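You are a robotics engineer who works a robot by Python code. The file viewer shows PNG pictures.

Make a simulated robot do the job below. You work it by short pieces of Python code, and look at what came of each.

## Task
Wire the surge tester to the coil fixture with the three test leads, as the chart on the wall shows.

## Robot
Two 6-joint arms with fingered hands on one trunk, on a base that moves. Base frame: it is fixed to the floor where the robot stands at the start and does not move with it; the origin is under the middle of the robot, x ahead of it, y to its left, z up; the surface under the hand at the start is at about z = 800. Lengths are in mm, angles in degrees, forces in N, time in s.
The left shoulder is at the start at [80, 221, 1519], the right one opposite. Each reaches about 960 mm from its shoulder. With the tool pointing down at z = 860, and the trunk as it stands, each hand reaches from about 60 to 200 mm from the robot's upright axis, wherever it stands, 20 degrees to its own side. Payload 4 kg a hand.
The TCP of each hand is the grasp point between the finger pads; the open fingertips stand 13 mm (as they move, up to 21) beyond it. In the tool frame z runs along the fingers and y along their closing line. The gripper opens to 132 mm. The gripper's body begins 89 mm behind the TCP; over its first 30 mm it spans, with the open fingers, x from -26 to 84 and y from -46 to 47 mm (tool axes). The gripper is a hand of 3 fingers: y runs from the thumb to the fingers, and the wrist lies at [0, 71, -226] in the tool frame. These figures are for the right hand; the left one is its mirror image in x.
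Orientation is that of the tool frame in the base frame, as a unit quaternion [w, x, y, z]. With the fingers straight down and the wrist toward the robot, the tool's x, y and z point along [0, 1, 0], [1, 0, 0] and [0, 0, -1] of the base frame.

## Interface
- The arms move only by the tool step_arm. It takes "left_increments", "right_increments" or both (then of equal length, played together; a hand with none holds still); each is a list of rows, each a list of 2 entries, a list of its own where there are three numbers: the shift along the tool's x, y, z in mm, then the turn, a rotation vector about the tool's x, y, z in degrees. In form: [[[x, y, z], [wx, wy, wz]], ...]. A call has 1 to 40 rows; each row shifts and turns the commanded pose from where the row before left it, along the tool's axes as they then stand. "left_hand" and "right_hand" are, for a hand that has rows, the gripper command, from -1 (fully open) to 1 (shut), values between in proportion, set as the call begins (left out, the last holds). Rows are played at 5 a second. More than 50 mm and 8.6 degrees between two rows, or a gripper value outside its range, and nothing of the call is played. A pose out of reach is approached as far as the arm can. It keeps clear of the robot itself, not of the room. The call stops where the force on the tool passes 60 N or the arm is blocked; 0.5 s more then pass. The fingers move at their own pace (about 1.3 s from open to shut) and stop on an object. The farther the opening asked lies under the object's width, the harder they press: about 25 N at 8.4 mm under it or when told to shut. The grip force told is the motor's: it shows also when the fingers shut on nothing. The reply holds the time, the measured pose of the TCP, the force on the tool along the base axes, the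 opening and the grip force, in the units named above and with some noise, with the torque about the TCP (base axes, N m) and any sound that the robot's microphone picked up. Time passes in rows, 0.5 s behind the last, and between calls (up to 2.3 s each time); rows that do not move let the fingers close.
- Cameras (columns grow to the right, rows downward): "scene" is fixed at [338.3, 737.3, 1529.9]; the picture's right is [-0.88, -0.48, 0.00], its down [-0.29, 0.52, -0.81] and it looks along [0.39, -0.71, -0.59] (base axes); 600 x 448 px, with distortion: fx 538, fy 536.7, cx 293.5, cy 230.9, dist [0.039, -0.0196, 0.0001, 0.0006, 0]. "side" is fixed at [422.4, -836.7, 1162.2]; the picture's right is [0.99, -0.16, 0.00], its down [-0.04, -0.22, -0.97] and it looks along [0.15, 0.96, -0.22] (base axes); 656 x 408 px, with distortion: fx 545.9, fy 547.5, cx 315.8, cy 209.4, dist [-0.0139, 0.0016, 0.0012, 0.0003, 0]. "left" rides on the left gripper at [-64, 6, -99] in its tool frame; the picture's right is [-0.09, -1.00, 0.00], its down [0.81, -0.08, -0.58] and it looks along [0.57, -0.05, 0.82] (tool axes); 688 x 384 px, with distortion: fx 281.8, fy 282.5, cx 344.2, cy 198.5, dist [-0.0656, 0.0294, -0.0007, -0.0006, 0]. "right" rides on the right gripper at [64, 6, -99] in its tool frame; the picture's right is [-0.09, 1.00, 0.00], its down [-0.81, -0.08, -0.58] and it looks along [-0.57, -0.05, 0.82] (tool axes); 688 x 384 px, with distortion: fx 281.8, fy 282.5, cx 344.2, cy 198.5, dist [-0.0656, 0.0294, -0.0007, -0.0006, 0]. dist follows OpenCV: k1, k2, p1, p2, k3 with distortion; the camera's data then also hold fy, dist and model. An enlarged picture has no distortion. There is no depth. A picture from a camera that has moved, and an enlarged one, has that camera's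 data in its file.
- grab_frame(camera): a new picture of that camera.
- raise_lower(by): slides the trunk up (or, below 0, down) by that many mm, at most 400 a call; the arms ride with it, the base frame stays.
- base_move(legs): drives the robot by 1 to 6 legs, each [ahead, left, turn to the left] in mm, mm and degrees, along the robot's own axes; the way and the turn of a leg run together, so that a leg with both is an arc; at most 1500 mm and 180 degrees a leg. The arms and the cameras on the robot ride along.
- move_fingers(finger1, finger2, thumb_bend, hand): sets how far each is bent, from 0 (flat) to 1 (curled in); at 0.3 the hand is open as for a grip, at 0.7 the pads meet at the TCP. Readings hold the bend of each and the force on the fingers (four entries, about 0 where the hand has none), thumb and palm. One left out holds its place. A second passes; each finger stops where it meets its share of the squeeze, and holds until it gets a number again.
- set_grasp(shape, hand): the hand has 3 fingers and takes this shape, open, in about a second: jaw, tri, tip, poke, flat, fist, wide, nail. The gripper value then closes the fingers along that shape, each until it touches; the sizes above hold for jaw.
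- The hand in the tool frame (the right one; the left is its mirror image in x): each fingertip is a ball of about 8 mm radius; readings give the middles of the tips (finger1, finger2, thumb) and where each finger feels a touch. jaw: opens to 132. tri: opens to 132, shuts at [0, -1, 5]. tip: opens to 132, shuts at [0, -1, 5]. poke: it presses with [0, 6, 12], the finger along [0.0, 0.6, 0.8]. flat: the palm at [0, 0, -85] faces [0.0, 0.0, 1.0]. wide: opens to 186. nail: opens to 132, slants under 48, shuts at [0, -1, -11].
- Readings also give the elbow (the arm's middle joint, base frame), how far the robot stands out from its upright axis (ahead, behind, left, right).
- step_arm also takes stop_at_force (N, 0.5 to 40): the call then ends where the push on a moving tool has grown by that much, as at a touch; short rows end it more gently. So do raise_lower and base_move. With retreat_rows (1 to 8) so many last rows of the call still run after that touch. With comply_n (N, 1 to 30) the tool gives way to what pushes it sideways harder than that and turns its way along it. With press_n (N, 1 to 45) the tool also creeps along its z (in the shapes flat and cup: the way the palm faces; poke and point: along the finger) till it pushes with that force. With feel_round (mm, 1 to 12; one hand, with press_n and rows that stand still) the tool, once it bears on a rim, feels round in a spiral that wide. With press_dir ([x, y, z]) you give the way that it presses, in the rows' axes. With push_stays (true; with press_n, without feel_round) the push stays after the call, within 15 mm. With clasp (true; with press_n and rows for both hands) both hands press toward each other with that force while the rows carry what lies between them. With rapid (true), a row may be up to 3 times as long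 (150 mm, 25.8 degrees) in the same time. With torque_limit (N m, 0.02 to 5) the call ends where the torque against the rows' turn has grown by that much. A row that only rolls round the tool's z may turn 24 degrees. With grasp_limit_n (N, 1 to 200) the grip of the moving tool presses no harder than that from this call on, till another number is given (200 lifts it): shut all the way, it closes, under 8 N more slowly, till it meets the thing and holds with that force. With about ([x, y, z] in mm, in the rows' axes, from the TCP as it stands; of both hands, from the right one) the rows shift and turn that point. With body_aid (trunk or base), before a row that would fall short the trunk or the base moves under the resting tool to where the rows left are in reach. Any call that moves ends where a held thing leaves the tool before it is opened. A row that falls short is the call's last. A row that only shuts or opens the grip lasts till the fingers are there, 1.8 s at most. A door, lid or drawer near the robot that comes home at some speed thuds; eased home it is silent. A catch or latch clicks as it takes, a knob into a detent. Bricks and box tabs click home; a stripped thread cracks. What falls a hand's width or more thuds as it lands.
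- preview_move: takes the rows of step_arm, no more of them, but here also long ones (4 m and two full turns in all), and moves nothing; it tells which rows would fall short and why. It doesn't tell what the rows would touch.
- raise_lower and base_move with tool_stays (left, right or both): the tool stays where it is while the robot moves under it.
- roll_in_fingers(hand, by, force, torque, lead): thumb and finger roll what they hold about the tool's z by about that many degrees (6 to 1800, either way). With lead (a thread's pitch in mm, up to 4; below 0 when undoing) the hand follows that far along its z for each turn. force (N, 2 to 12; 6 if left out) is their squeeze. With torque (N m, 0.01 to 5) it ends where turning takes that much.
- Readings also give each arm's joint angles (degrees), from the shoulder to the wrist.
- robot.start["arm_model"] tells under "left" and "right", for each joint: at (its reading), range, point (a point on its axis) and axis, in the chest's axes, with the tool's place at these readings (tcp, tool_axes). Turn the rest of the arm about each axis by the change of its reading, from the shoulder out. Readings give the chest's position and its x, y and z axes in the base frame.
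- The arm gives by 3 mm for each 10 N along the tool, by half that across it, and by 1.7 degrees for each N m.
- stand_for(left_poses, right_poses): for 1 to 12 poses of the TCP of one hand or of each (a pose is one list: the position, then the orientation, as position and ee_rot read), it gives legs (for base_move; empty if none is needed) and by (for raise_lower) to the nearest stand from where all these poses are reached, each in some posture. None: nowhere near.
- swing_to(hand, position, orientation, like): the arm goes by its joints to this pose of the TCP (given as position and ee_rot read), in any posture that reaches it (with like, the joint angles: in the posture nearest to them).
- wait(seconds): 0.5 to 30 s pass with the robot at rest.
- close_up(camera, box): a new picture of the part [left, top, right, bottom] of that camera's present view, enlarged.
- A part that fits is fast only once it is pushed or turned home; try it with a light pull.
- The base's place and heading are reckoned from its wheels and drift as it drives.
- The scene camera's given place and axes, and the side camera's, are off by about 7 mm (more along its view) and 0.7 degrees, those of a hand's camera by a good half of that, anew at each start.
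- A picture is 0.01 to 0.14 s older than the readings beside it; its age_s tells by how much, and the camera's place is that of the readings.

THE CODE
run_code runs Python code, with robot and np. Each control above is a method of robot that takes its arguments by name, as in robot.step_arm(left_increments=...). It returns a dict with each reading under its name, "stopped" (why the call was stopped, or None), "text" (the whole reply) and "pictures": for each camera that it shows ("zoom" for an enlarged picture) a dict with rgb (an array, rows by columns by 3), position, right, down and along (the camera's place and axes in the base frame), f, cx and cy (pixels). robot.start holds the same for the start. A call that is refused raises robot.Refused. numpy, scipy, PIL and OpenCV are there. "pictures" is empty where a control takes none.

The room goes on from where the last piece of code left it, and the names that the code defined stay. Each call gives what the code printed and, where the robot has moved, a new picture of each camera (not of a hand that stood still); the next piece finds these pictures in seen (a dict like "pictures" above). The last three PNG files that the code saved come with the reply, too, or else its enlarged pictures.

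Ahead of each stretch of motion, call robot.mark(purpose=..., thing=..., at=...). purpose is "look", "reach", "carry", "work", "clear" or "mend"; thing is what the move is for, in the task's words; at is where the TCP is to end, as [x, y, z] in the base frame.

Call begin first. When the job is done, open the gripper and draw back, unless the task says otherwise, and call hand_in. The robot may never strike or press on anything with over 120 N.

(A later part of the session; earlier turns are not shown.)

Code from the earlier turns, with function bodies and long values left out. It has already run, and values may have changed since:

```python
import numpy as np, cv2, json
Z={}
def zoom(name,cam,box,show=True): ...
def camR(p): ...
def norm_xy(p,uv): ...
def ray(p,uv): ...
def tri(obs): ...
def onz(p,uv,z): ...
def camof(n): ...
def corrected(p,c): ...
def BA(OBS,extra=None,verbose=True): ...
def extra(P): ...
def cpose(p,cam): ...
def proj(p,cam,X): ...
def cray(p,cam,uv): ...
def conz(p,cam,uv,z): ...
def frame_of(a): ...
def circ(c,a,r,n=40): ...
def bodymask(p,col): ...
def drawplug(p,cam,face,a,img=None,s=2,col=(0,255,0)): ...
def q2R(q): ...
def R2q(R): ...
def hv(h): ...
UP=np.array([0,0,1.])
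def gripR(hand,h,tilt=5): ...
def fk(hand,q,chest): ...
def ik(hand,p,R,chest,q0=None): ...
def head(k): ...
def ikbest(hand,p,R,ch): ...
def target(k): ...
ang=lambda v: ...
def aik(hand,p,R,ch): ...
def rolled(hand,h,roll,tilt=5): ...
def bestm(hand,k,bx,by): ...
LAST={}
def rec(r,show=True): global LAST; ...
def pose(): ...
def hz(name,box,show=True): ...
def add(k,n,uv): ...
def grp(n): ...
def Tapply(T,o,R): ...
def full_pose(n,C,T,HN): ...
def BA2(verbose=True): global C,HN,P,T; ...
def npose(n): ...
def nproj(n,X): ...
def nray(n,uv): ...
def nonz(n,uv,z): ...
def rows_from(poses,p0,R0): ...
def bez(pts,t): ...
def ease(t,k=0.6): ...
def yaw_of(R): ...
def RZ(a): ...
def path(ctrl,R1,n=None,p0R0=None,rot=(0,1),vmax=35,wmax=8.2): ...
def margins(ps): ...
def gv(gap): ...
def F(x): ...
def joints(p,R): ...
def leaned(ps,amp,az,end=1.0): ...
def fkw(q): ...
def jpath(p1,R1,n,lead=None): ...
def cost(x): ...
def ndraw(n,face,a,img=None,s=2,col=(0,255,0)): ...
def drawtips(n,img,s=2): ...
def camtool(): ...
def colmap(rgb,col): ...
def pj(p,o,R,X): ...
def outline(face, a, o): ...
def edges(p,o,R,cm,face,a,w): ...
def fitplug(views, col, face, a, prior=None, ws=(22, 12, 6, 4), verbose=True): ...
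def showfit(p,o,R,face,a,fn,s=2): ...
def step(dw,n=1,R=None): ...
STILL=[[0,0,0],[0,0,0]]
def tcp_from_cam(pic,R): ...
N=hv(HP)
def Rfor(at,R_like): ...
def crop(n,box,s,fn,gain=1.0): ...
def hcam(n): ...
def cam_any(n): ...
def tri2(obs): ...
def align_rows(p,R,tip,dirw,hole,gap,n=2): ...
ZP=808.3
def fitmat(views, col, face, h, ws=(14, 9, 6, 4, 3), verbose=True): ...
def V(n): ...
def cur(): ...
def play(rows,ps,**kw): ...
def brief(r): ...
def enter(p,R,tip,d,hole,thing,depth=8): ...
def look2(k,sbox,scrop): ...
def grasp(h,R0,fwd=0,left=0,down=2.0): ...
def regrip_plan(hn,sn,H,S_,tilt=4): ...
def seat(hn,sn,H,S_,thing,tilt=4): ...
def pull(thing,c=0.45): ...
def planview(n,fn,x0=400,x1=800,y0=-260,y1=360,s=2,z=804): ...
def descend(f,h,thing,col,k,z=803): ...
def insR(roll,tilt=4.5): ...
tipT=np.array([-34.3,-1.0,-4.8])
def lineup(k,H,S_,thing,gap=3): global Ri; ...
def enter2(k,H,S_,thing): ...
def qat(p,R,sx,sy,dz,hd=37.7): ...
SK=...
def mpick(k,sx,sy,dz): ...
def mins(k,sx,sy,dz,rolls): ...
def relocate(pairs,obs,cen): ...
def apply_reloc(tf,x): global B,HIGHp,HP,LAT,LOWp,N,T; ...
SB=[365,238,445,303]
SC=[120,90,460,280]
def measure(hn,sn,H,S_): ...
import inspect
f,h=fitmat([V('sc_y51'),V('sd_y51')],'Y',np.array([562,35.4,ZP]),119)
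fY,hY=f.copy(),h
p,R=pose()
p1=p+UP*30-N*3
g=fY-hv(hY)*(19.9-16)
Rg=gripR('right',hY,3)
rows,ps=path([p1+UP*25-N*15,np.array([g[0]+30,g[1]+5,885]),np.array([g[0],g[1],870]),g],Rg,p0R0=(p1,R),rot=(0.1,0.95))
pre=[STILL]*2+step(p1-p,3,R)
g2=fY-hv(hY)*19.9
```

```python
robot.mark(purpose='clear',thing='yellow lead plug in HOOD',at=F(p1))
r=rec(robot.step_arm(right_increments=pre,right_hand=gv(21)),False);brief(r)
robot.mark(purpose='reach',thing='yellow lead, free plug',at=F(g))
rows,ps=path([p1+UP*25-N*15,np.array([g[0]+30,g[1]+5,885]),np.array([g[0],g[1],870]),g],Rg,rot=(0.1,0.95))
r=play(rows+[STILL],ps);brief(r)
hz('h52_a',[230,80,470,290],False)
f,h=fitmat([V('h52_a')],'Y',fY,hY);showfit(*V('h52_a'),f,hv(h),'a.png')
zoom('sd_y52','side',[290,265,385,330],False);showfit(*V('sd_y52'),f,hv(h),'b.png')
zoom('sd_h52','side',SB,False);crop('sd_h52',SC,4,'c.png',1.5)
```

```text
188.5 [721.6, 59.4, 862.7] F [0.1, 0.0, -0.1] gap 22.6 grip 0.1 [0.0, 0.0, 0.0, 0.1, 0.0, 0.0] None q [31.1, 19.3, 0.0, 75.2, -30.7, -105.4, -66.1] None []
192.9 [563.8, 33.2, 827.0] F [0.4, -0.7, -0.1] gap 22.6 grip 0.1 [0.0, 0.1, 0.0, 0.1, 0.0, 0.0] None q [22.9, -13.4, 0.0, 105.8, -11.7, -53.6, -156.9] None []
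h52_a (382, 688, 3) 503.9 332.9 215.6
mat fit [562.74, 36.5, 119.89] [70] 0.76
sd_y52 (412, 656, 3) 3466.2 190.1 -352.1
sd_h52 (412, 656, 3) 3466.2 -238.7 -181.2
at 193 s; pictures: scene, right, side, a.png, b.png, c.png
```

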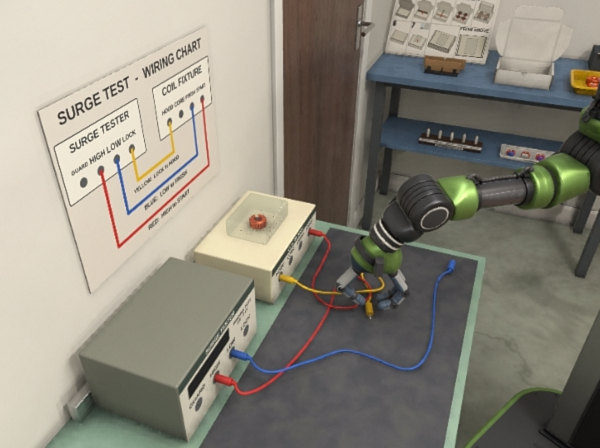

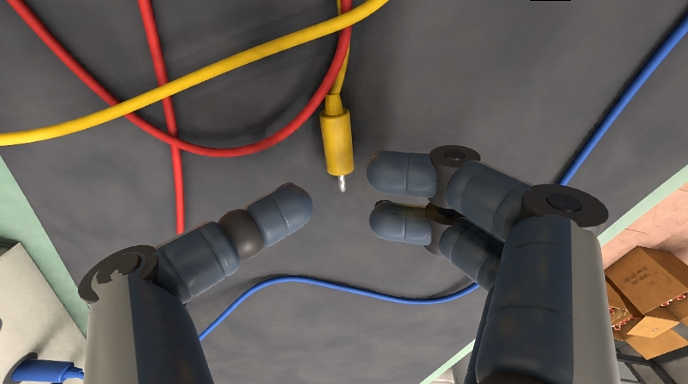

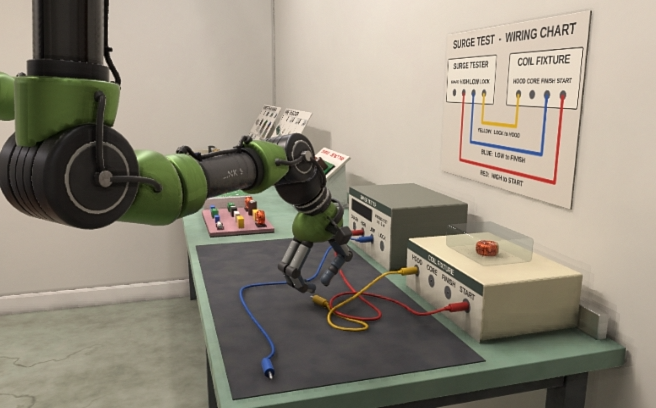

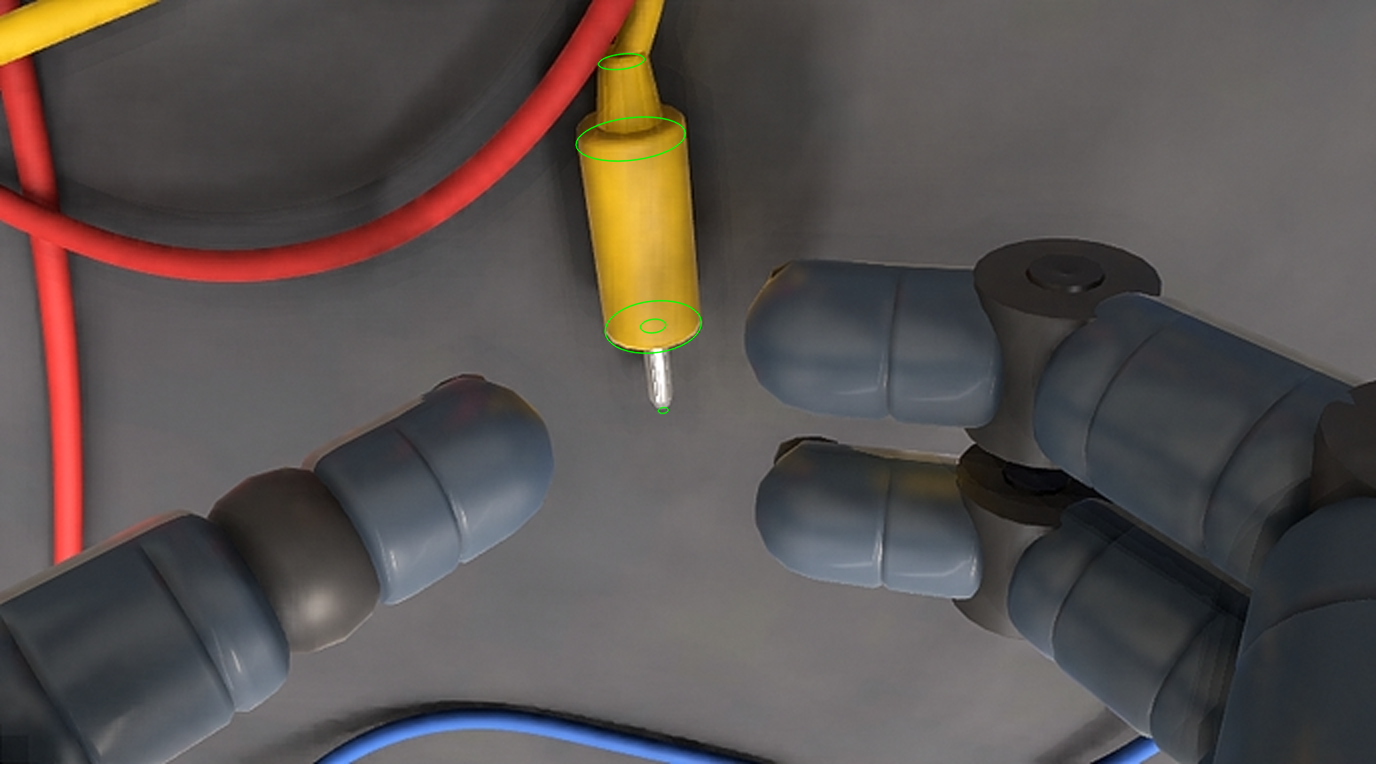

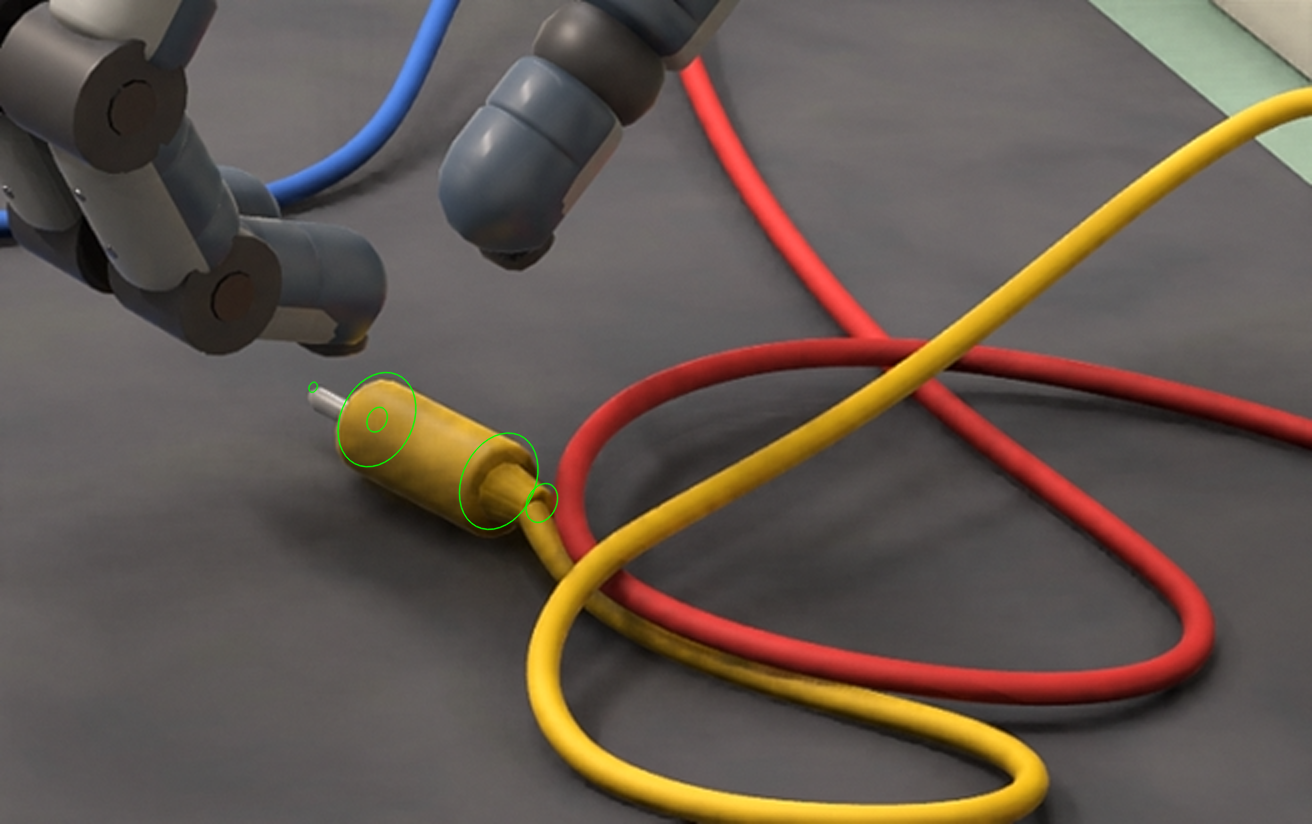

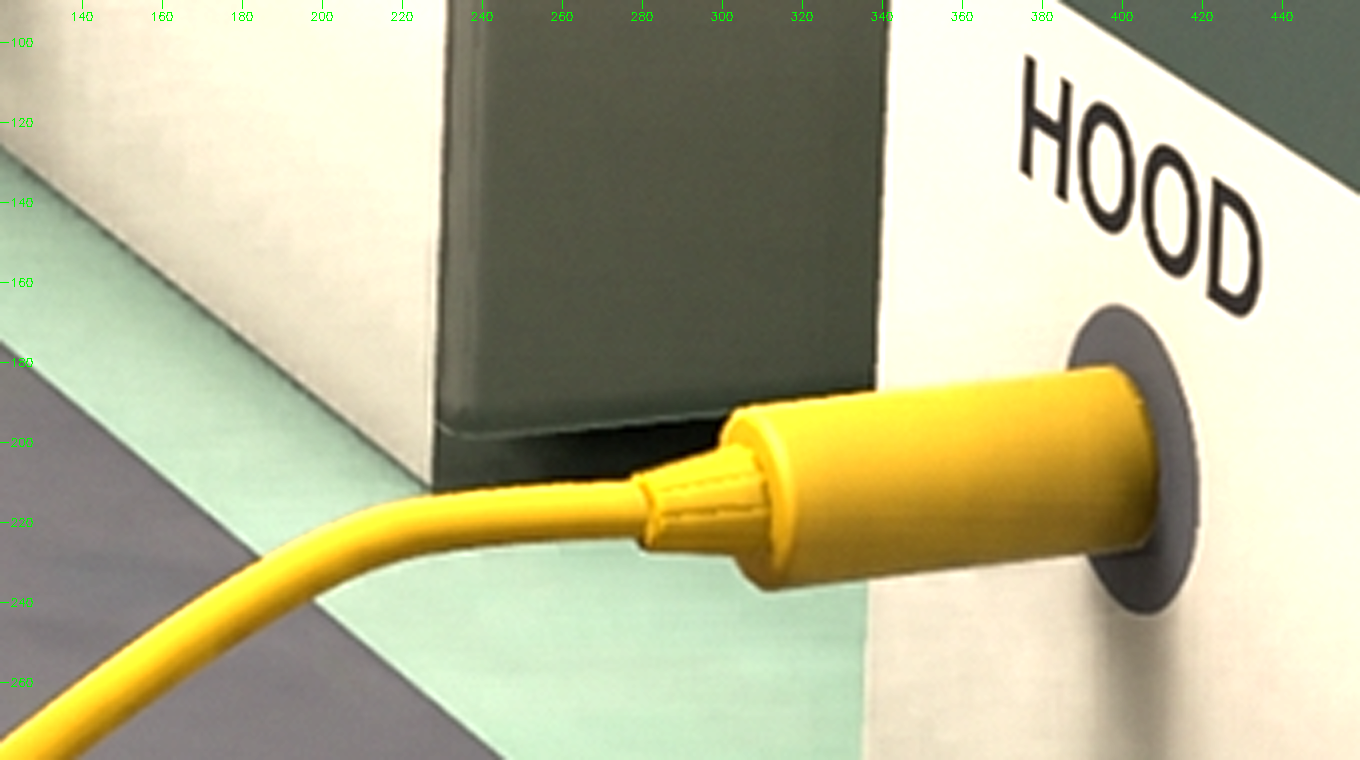

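```python
Hp=[(610,20),(570,90),(520,148),(470,190),(400,230),(330,255),(240,266),(150,257)]
Sp=np.array([(590,560),(573,520),(572,480),(590,440),(620,410),(660,385),(710,368),(780,354),(860,349),(920,352)])/2
from scipy.interpolate import splprep,splev
tck,u=splprep(Sp.T,s=1);SS=np.array(splev(np.linspace(0,1,120),tck)).T
for hp in Hp:
    best=None
    for sp in SS:
        X,e=tri2([('h52_a',np.array(hp)/2),('sd_y52',sp)])
        e=np.max(np.abs(e))
        if best is None or e<best[0]: best=(e,X)
    X=best[1];print(np.round(X,1),round(float(best[0]),1),'behind',round((f-X)@hv(h),1),'left',round((X-f)@hv(h+90),1))
print(LAST['right_fingertips'])
```

```text
[583.5   1.2 812.2] 0.1 behind 41.0 left -0.4
[584.7  11.3 808. ] 0.5 behind 32.8 left -6.5
[587.1  21.9 804.6] 0.0 behind 24.7 left -13.8
[590.8  38.1 788.1] 0.0 behind 12.6 left -25.2
[597.3  36.1 809.4] 0.0 behind 17.6 left -29.8
[604.4  43.1 809.4] 0.0 behind 15.0 left -39.4
[614.5  49.5 809.2] 0.0 behind 14.5 left -51.4
[625.3  53.5 808.5] 0.0 behind 16.5 left -62.7
[[11.8, 18.9, -10.8], [-12.0, 18.9, -11.4], [0.1, -19.8, -12.3]]
at 193 s; pictures: none, as the robot has not moved
```

```python
fY,hY=f.copy(),h
p0,R0=cur();Rg=gripR('right',hY,3)
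g=fY-hv(hY)*19.9+hv(hY+90)*0.3;g[2]=802.3
g1=g+hv(hY)*14
ps=[(np.array([*(p0[:2]*(1-s)+g1[:2]*s),z]),Rg) for s,z in ((0.8,819),(1,810),(1,804))]
ps+=[(g+hv(hY)*d,Rg) for d in (12,8,4,1,0)]
rows=rows_from(ps,p0,R0)
robot.mark(purpose='reach',thing='yellow lead, free plug',at=F(g))
r=rec(robot.step_arm(right_increments=rows+[STILL],right_hand=gv(17.5)),False);brief(r)
hz('h53_a',[270,120,430,270],False);f,hh=fitmat([V('h53_a')],'Y',fY,hY);showfit(*V('h53_a'),f,hv(hh),'a.png')
p0,R0=cur();print(F(p0),'face ahead',round((f-p0)@hv(hY),2),'left',round((f-p0)@hv(hY+90),2),'dh',round(hh-hY,1))
zoom('sd_y53','side',[290,275,385,340],False);showfit(*V('sd_y53'),f,hv(h),'b.png')
zoom('sc_y53','scene',[330,270,410,330],False);showfit(*V('sc_y53'),f,hv(h),'c.png')
```

```text
194.7 [571.2, 16.4, 802.4] F [0.9, 0.0, 1.0] gap 16.8 grip 0.1 [0.0, 0.1, 0.0, 0.0, 0.0, 0.0] None q [26.2, -13.9, 0.0, 102.2, -9.7, -49.0, -160.0] None []
h53_a (382, 688, 3) 712.5 328.8 199.8
mat fit [562.78, 35.1, 119.94] [70] 0.52
[571.5, 16.8, 803.0] face ahead 20.18 left -1.56 dh 0.0
sd_y53 (412, 656, 3) 3466.2 190.1 -415.5
sc_y53 (447, 600, 3) 3999.3 -267.5 -290.8
at 195 s; pictures: scene, right, side, a.png, b.png, c.png
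```

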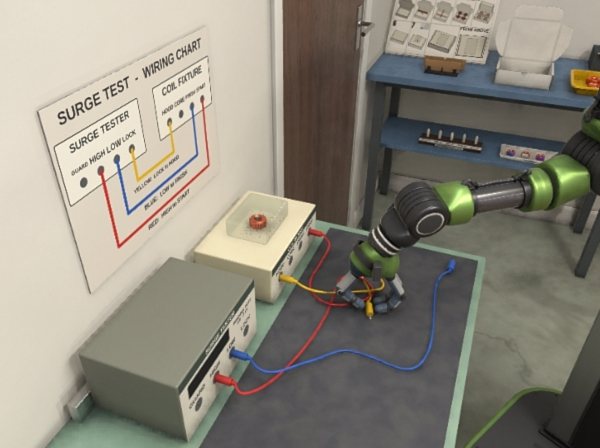

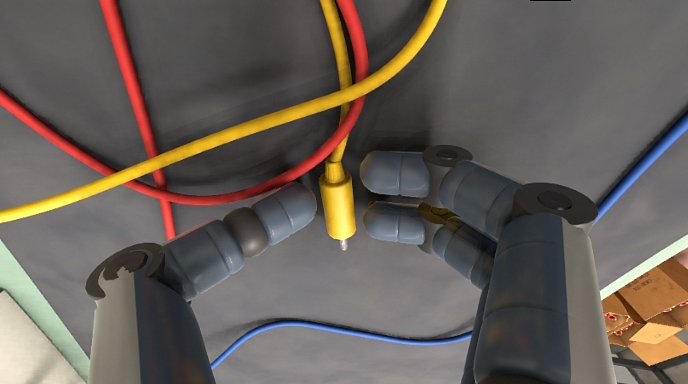

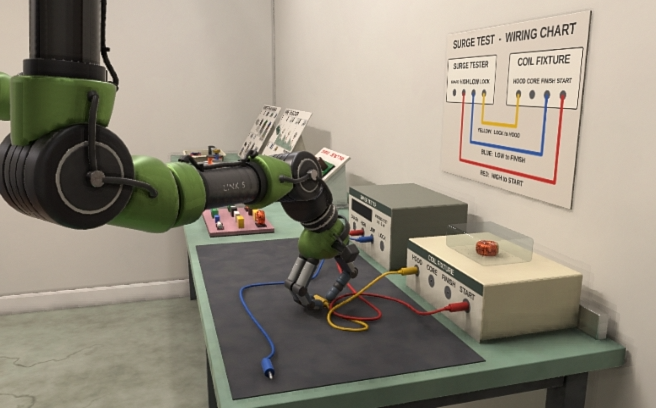

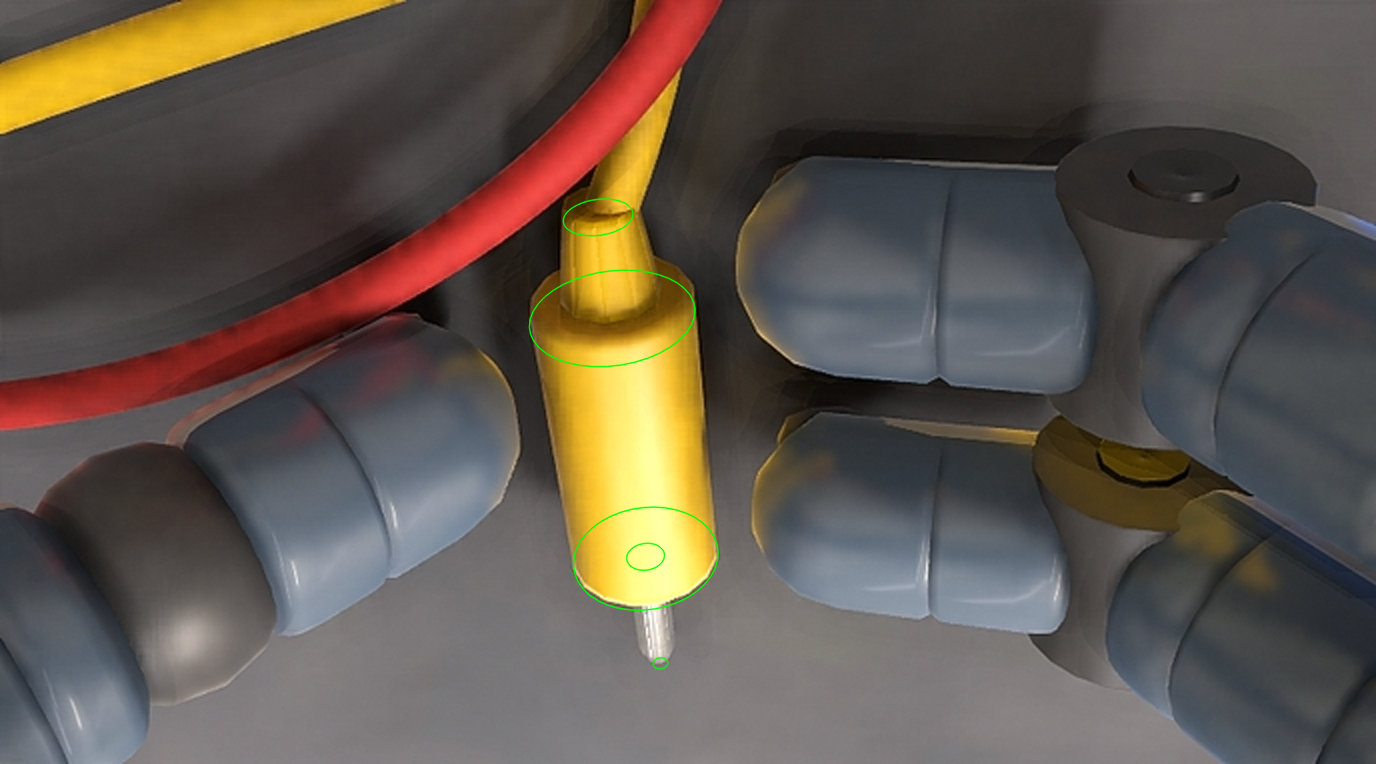

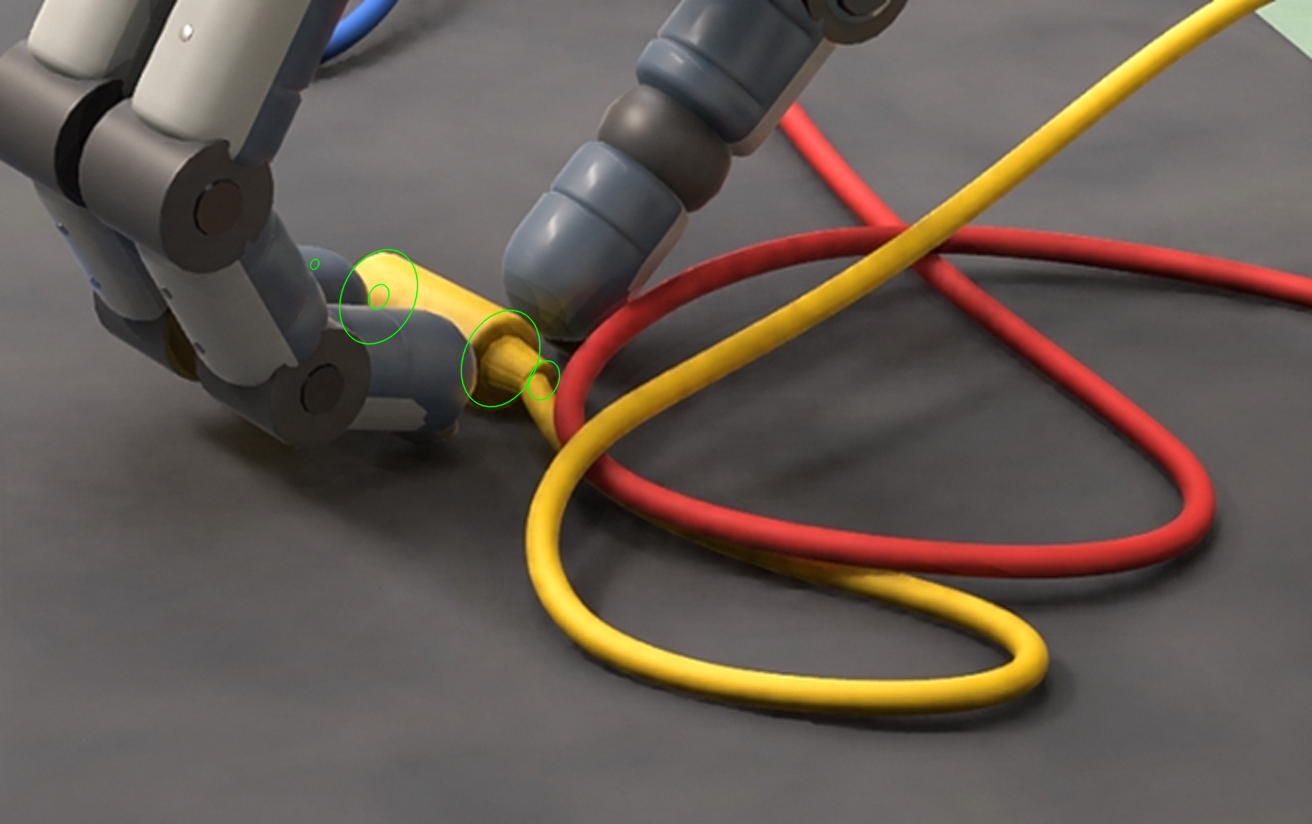

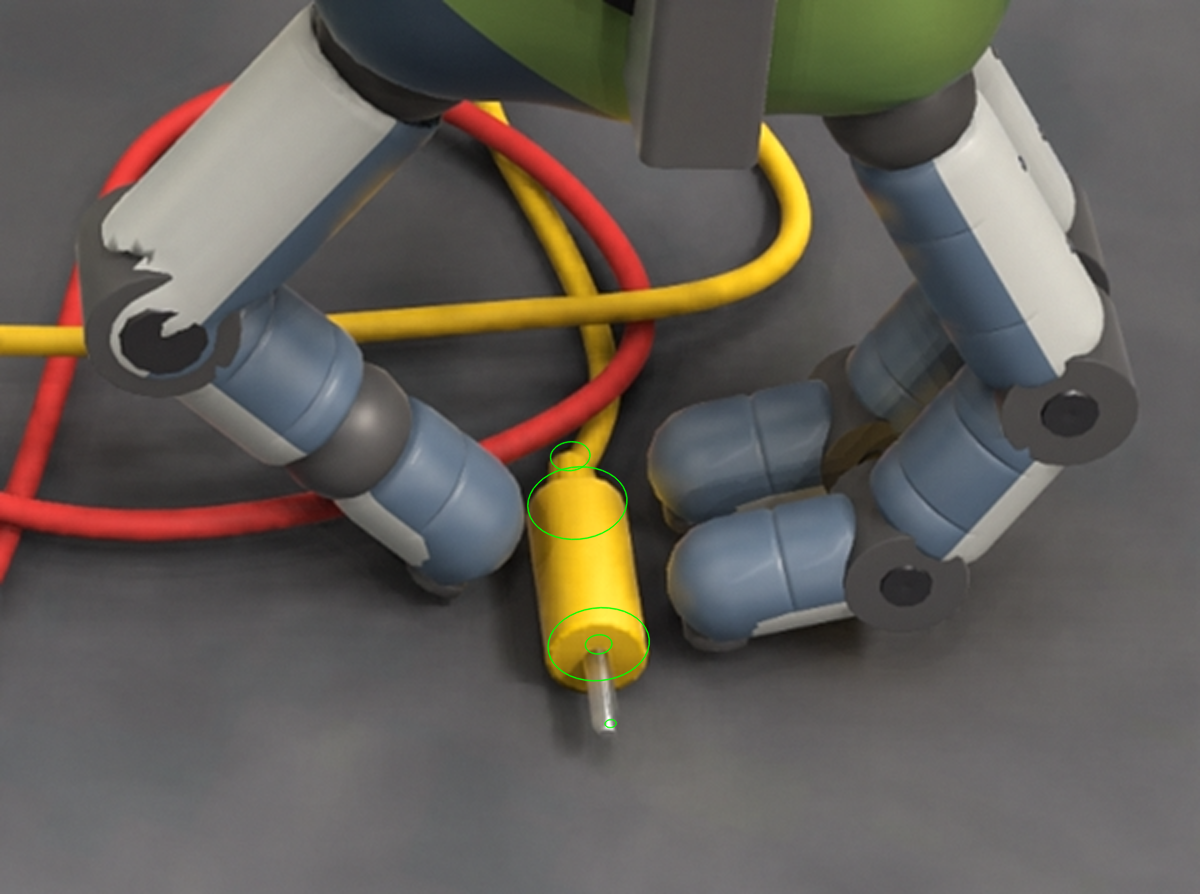

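```python
SB=[335,218,415,283];SC=[130,90,470,280]
zoom('sd_t','side',SB,False);print('LOCK in side zoom',nproj('sd_t',np.array(SK['LOCK'])))
Ri=insR(20);e=np.array(SK['LOCK'])-N*11-Ri@tipT+UP*1.5
a=hv(hY)
def carry_plan(p,R):
    p1=p+UP*12+a*3
    rows,ps=path([p1+UP*25+a*30,np.array([545,120,862]),e-N*75+UP*14,e-N*25+UP*2,e],Ri,p0R0=(p1,R),rot=(0.15,0.85),vmax=28)
    return step(UP*5,1,R)+step(UP*7+a*3,1,R)+rows,ps
rows,ps=carry_plan(p0-UP*3,R0);print(len(rows),margins(ps),robot.preview_move(right_increments=rows)['text'][:60])
robot.mark(purpose='reach',thing='yellow lead, free plug',at=F(p0-UP*3))
r=rec(robot.step_arm(right_increments=step(-UP*3+a*0.5+hv(hY+90)*-0.8,1,R0)+[STILL]*3,grasp_limit_n=7.9,press_n=3),False);brief(r)
r=rec(robot.step_arm(right_increments=[STILL]*4,right_hand=gv(6),grasp_limit_n=7.9,press_n=3),False);brief(r);print(r['right_fingertips'])
if 6.8<r['right_finger_gap']<13:
    robot.mark(purpose='carry',thing='yellow lead plug to LOCK',at=F(e))
    rows,ps=carry_plan(*pose())
    r=play(rows+[STILL]*3,ps);brief(r)
    look2(54,SB,SC)
```

```text
sd_t (412, 656, 3) 3466.2 -48.3 -54.4
LOCK in side zoom [[372.3 177.2]]
26 [13, 14, 15, 18, 25, 33, 40, 43, 38, 34, 30, 27, 24, 22, 20, 19, 19, 18, 18, 18, 18, 19, 20, 20] every row is in reach
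right fingertips at the last pose, as 
195.7 [571.6, 18.9, 800.2] F [-0.6, -2.7, 2.6] gap 17.1 grip 0.1 [0.0, 0.0, 0.1, 0.0, 2.6, 0.0] [None, None, [4.1, -16.0, -1.8]] q [26.1, -13.6, 0.0, 101.5, -10.0, -48.4, -159.7] None []
197.1 [571.4, 19.1, 799.8] F [0.2, 1.0, 2.1] gap 8.1 grip 5.6 [2.1, 3.1, 0.0, 0.0, 6.7, 0.0] [[8.3, 6.5, -10.4], [-10.6, 5.7, -9.9], [0.3, -5.1, -10.0]] q [26.2, -13.6, 0.0, 101.4, -9.8, -48.4, -159.9] None []
[[12.1, 11.5, -10.8], [-12.2, 11.2, -10.8], [-0.3, -12.9, -13.6]]
203.0 [678.7, 208.6, 833.0] F [0.6, -0.2, 0.6] gap 8.1 grip 3.7 [1.7, 1.7, 0.1, 0.0, 3.2, 0.0] [[7.7, 6.2, -8.9], [-11.6, 5.0, -9.3], [-0.2, -6.1, -10.1]] q [20.2, 28.9, 0.0, 55.9, -17.9, -95.0, -47.1] None []
h54_b (382, 688, 3) 764.8 327.7 118.0
sd_h54 (412, 656, 3) 3466.2 -48.3 -54.4
at 203 s; pictures: scene, right, side, a.png, b.png
```

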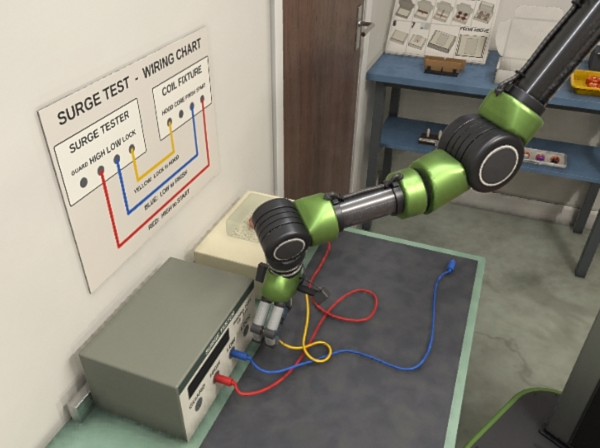

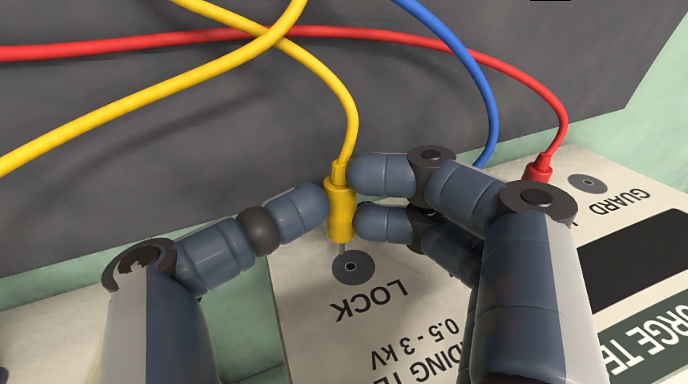

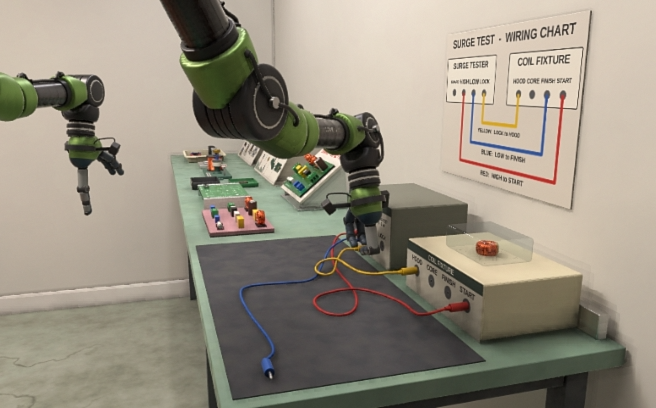

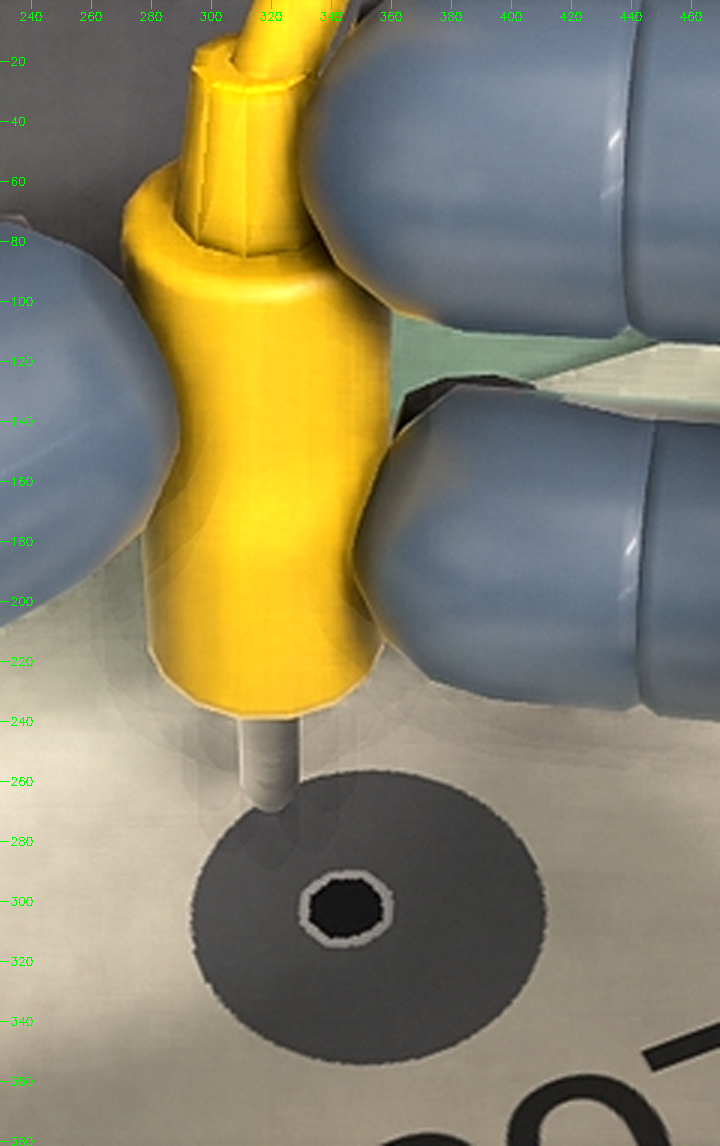

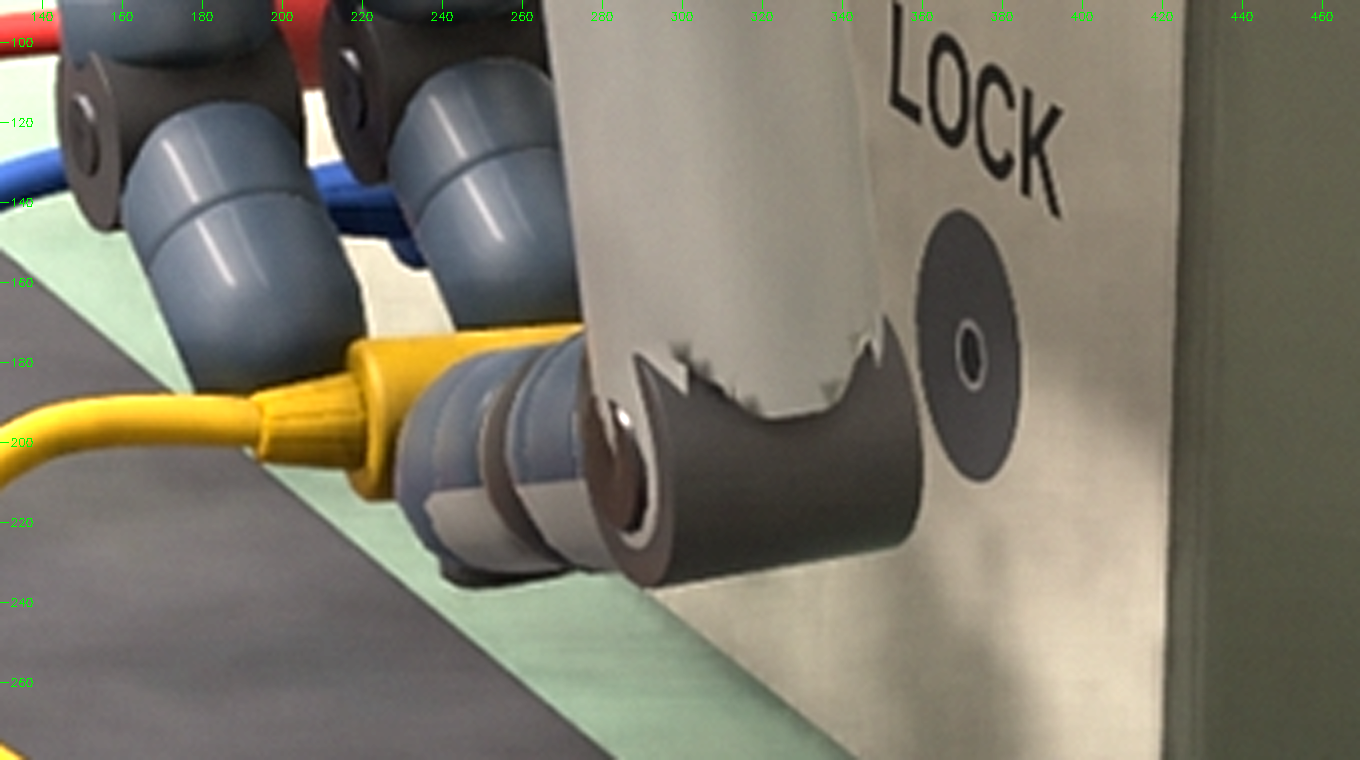

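```python
H=[(313.7,20.5),(319.5,268.5),(345.2,302.2)];S_=[(194,197),None,(372,178.3)]
_=measure('h54_b','sd_h54',H,S_)
print(nproj('sd_h54',_[4]-N*50)-nproj('sd_h54',_[4]))
```

```text
tip by length, in side view [[344.4 186. ]]
hole [721.6 214.9 842.1] [0.9 0.9] [0.8 0.8] len 49.7 dir [0.998, -0.064, 0.014] hole-tip [10.61, 3.72, 0.84] tipT [-33.   -3.1  -6. ] tailT [16.4  1.1 -8. ]
[[-146.9   11.7]]
at 203 s; pictures: none, as the robot has not moved
```

```python
lineup(54,H,S_,'yellow lead plug to LOCK')
```

```text
tip by length, in side view [[344.4 186. ]]
hole [721.6 214.9 842.1] [0.9 0.9] [0.8 0.8] len 49.7 dir [0.998, -0.064, 0.014] hole-tip [10.61, 3.72, 0.84] tipT [-33.   -3.1  -6. ] tailT [16.4  1.1 -8. ]
203.9 [683.8, 212.7, 835.1] F [-0.5, 0.4, 0.0] gap 8.1 grip 4.1 [1.7, 1.7, 0.0, 0.0, 3.3, 0.0] [[7.8, 6.2, -9.9], [-10.5, 5.2, -8.6], [-0.8, -5.8, -10.5]] q [21.0, 30.6, 0.0, 53.4, -18.0, -93.4, -51.1] None []
[685.7, 212.1, 835.3]
h55_b (382, 688, 3) 764.8 327.7 118.0
sd_h55 (412, 656, 3) 3466.2 -48.3 -54.4
at 204 s; pictures: scene, right, side, a.png, b.png
```

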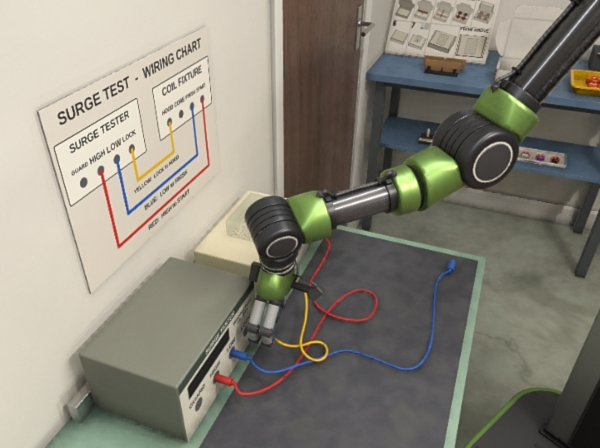

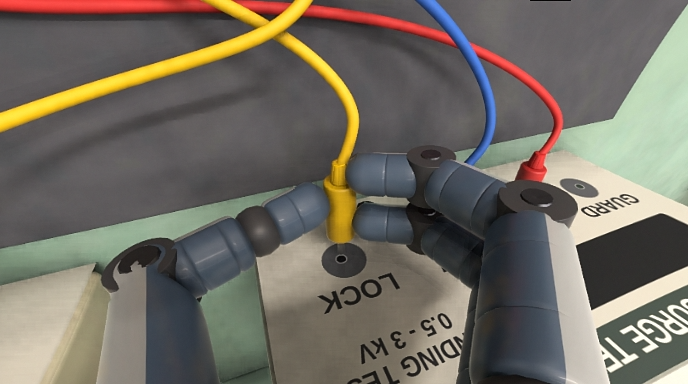

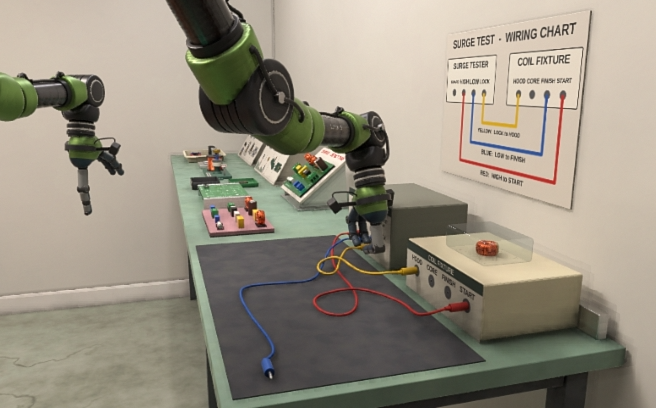

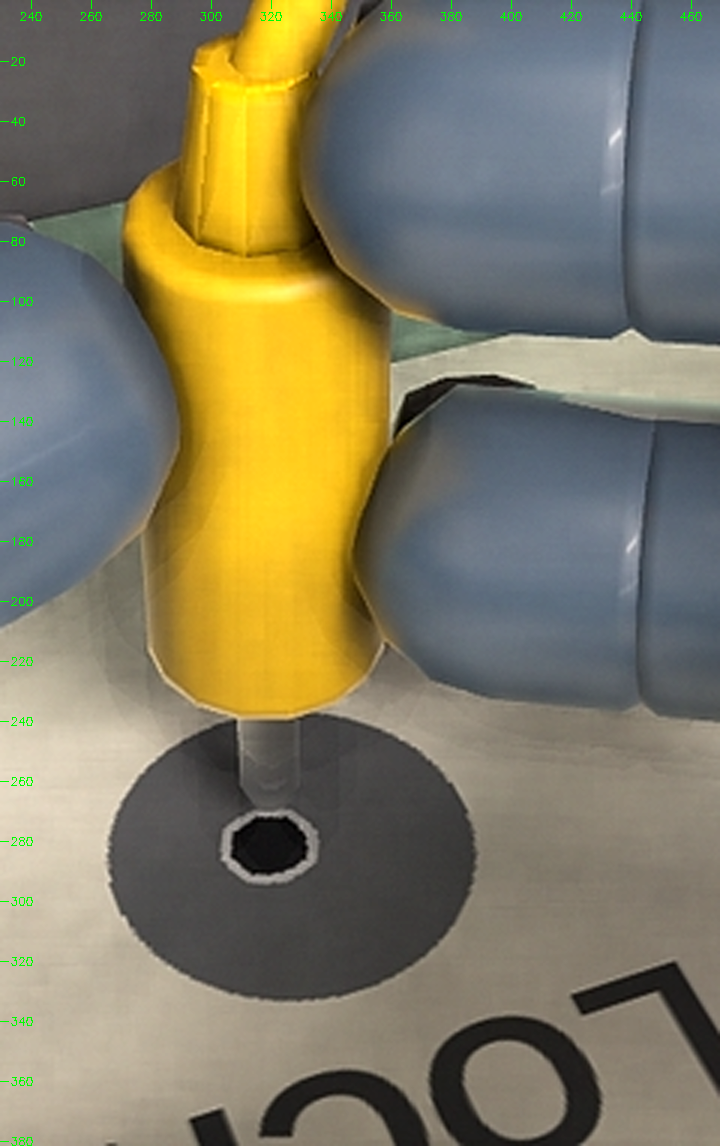

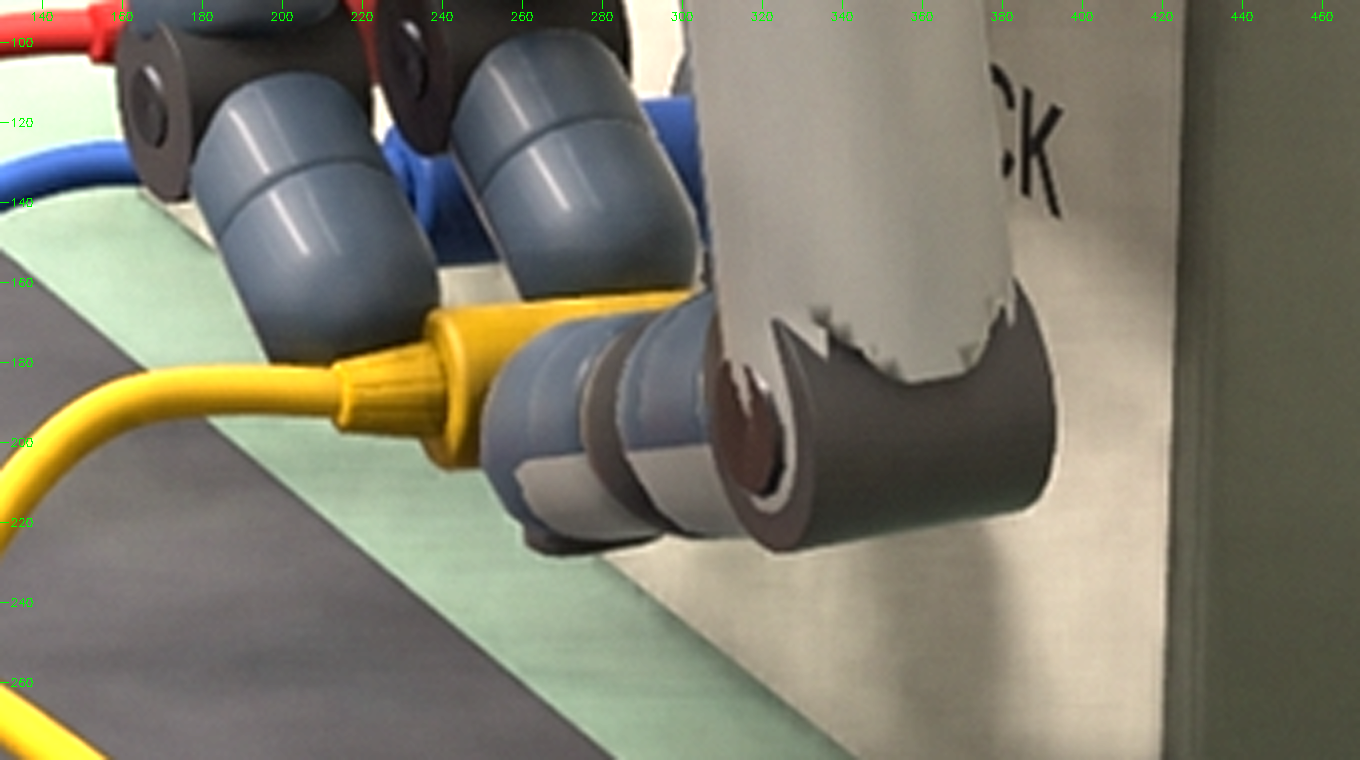

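```python
H=[(313.7,20.5),(319.3,268.5),(319.3,281.3)];S_=[(214.3,188.8),None,(372,178.3)]
_=measure('h55_b','sd_h55',H,S_)
```

```text
tip by length, in side view [[361.  177.6]]
hole [721.3 215.  841.5] [0.2 0.2] [0.2 0.2] len 49.7 dir [1.0, -0.007, -0.001] hole-tip [3.8, 0.02, -0.44] tipT [-33.7  -3.1  -6.4] tailT [15.8  1.1 -8.4]
at 204 s; pictures: none, as the robot has not moved
```

```python
enter2(55,H,S_,'yellow lead plug into LOCK')
```

```text
tip by length, in side view [[361.  177.6]]
hole [721.3 215.  841.5] [0.2 0.2] [0.2 0.2] len 49.7 dir [1.0, -0.007, -0.001] hole-tip [3.8, 0.02, -0.44] tipT [-33.7  -3.1  -6.4] tailT [15.8  1.1 -8.4]
206.1 [691.1, 215.6, 836.5] F [-1.6, -0.8, 0.6] gap 8.0 grip 6.0 [2.2, 2.2, 0.1, 0.0, 4.8, 0.0] [[9.4, 6.2, -9.1], [-11.5, 4.4, -8.7], [-0.9, -5.8, -9.7]] q [21.4, 32.3, 0.0, 50.6, -18.0, -92.2, -51.1] stopped in row 6 (right hand): the force on the tool changed by as much as was asked; the commanded pose now lies on the row's line, as far along as the tool got []
in by 6.2
207.5 [692.2, 216.3, 836.4] F [-5.2, -0.5, -0.5] gap 7.1 grip 4.3 [2.9, 1.6, 0.0, 0.1, 4.6, 0.0] [[8.5, 6.1, -9.1], [-10.1, 3.7, -9.0], [-0.7, -6.2, -10.2]] q [21.6, 32.7, 0.0, 50.2, -18.0, -92.2, -51.3] None []
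h56_b (382, 688, 3) 764.8 327.7 118.0
sd_h56 (412, 656, 3) 3466.2 -48.3 -54.4
at 208 s; pictures: scene, right, side, a.png, b.png
```

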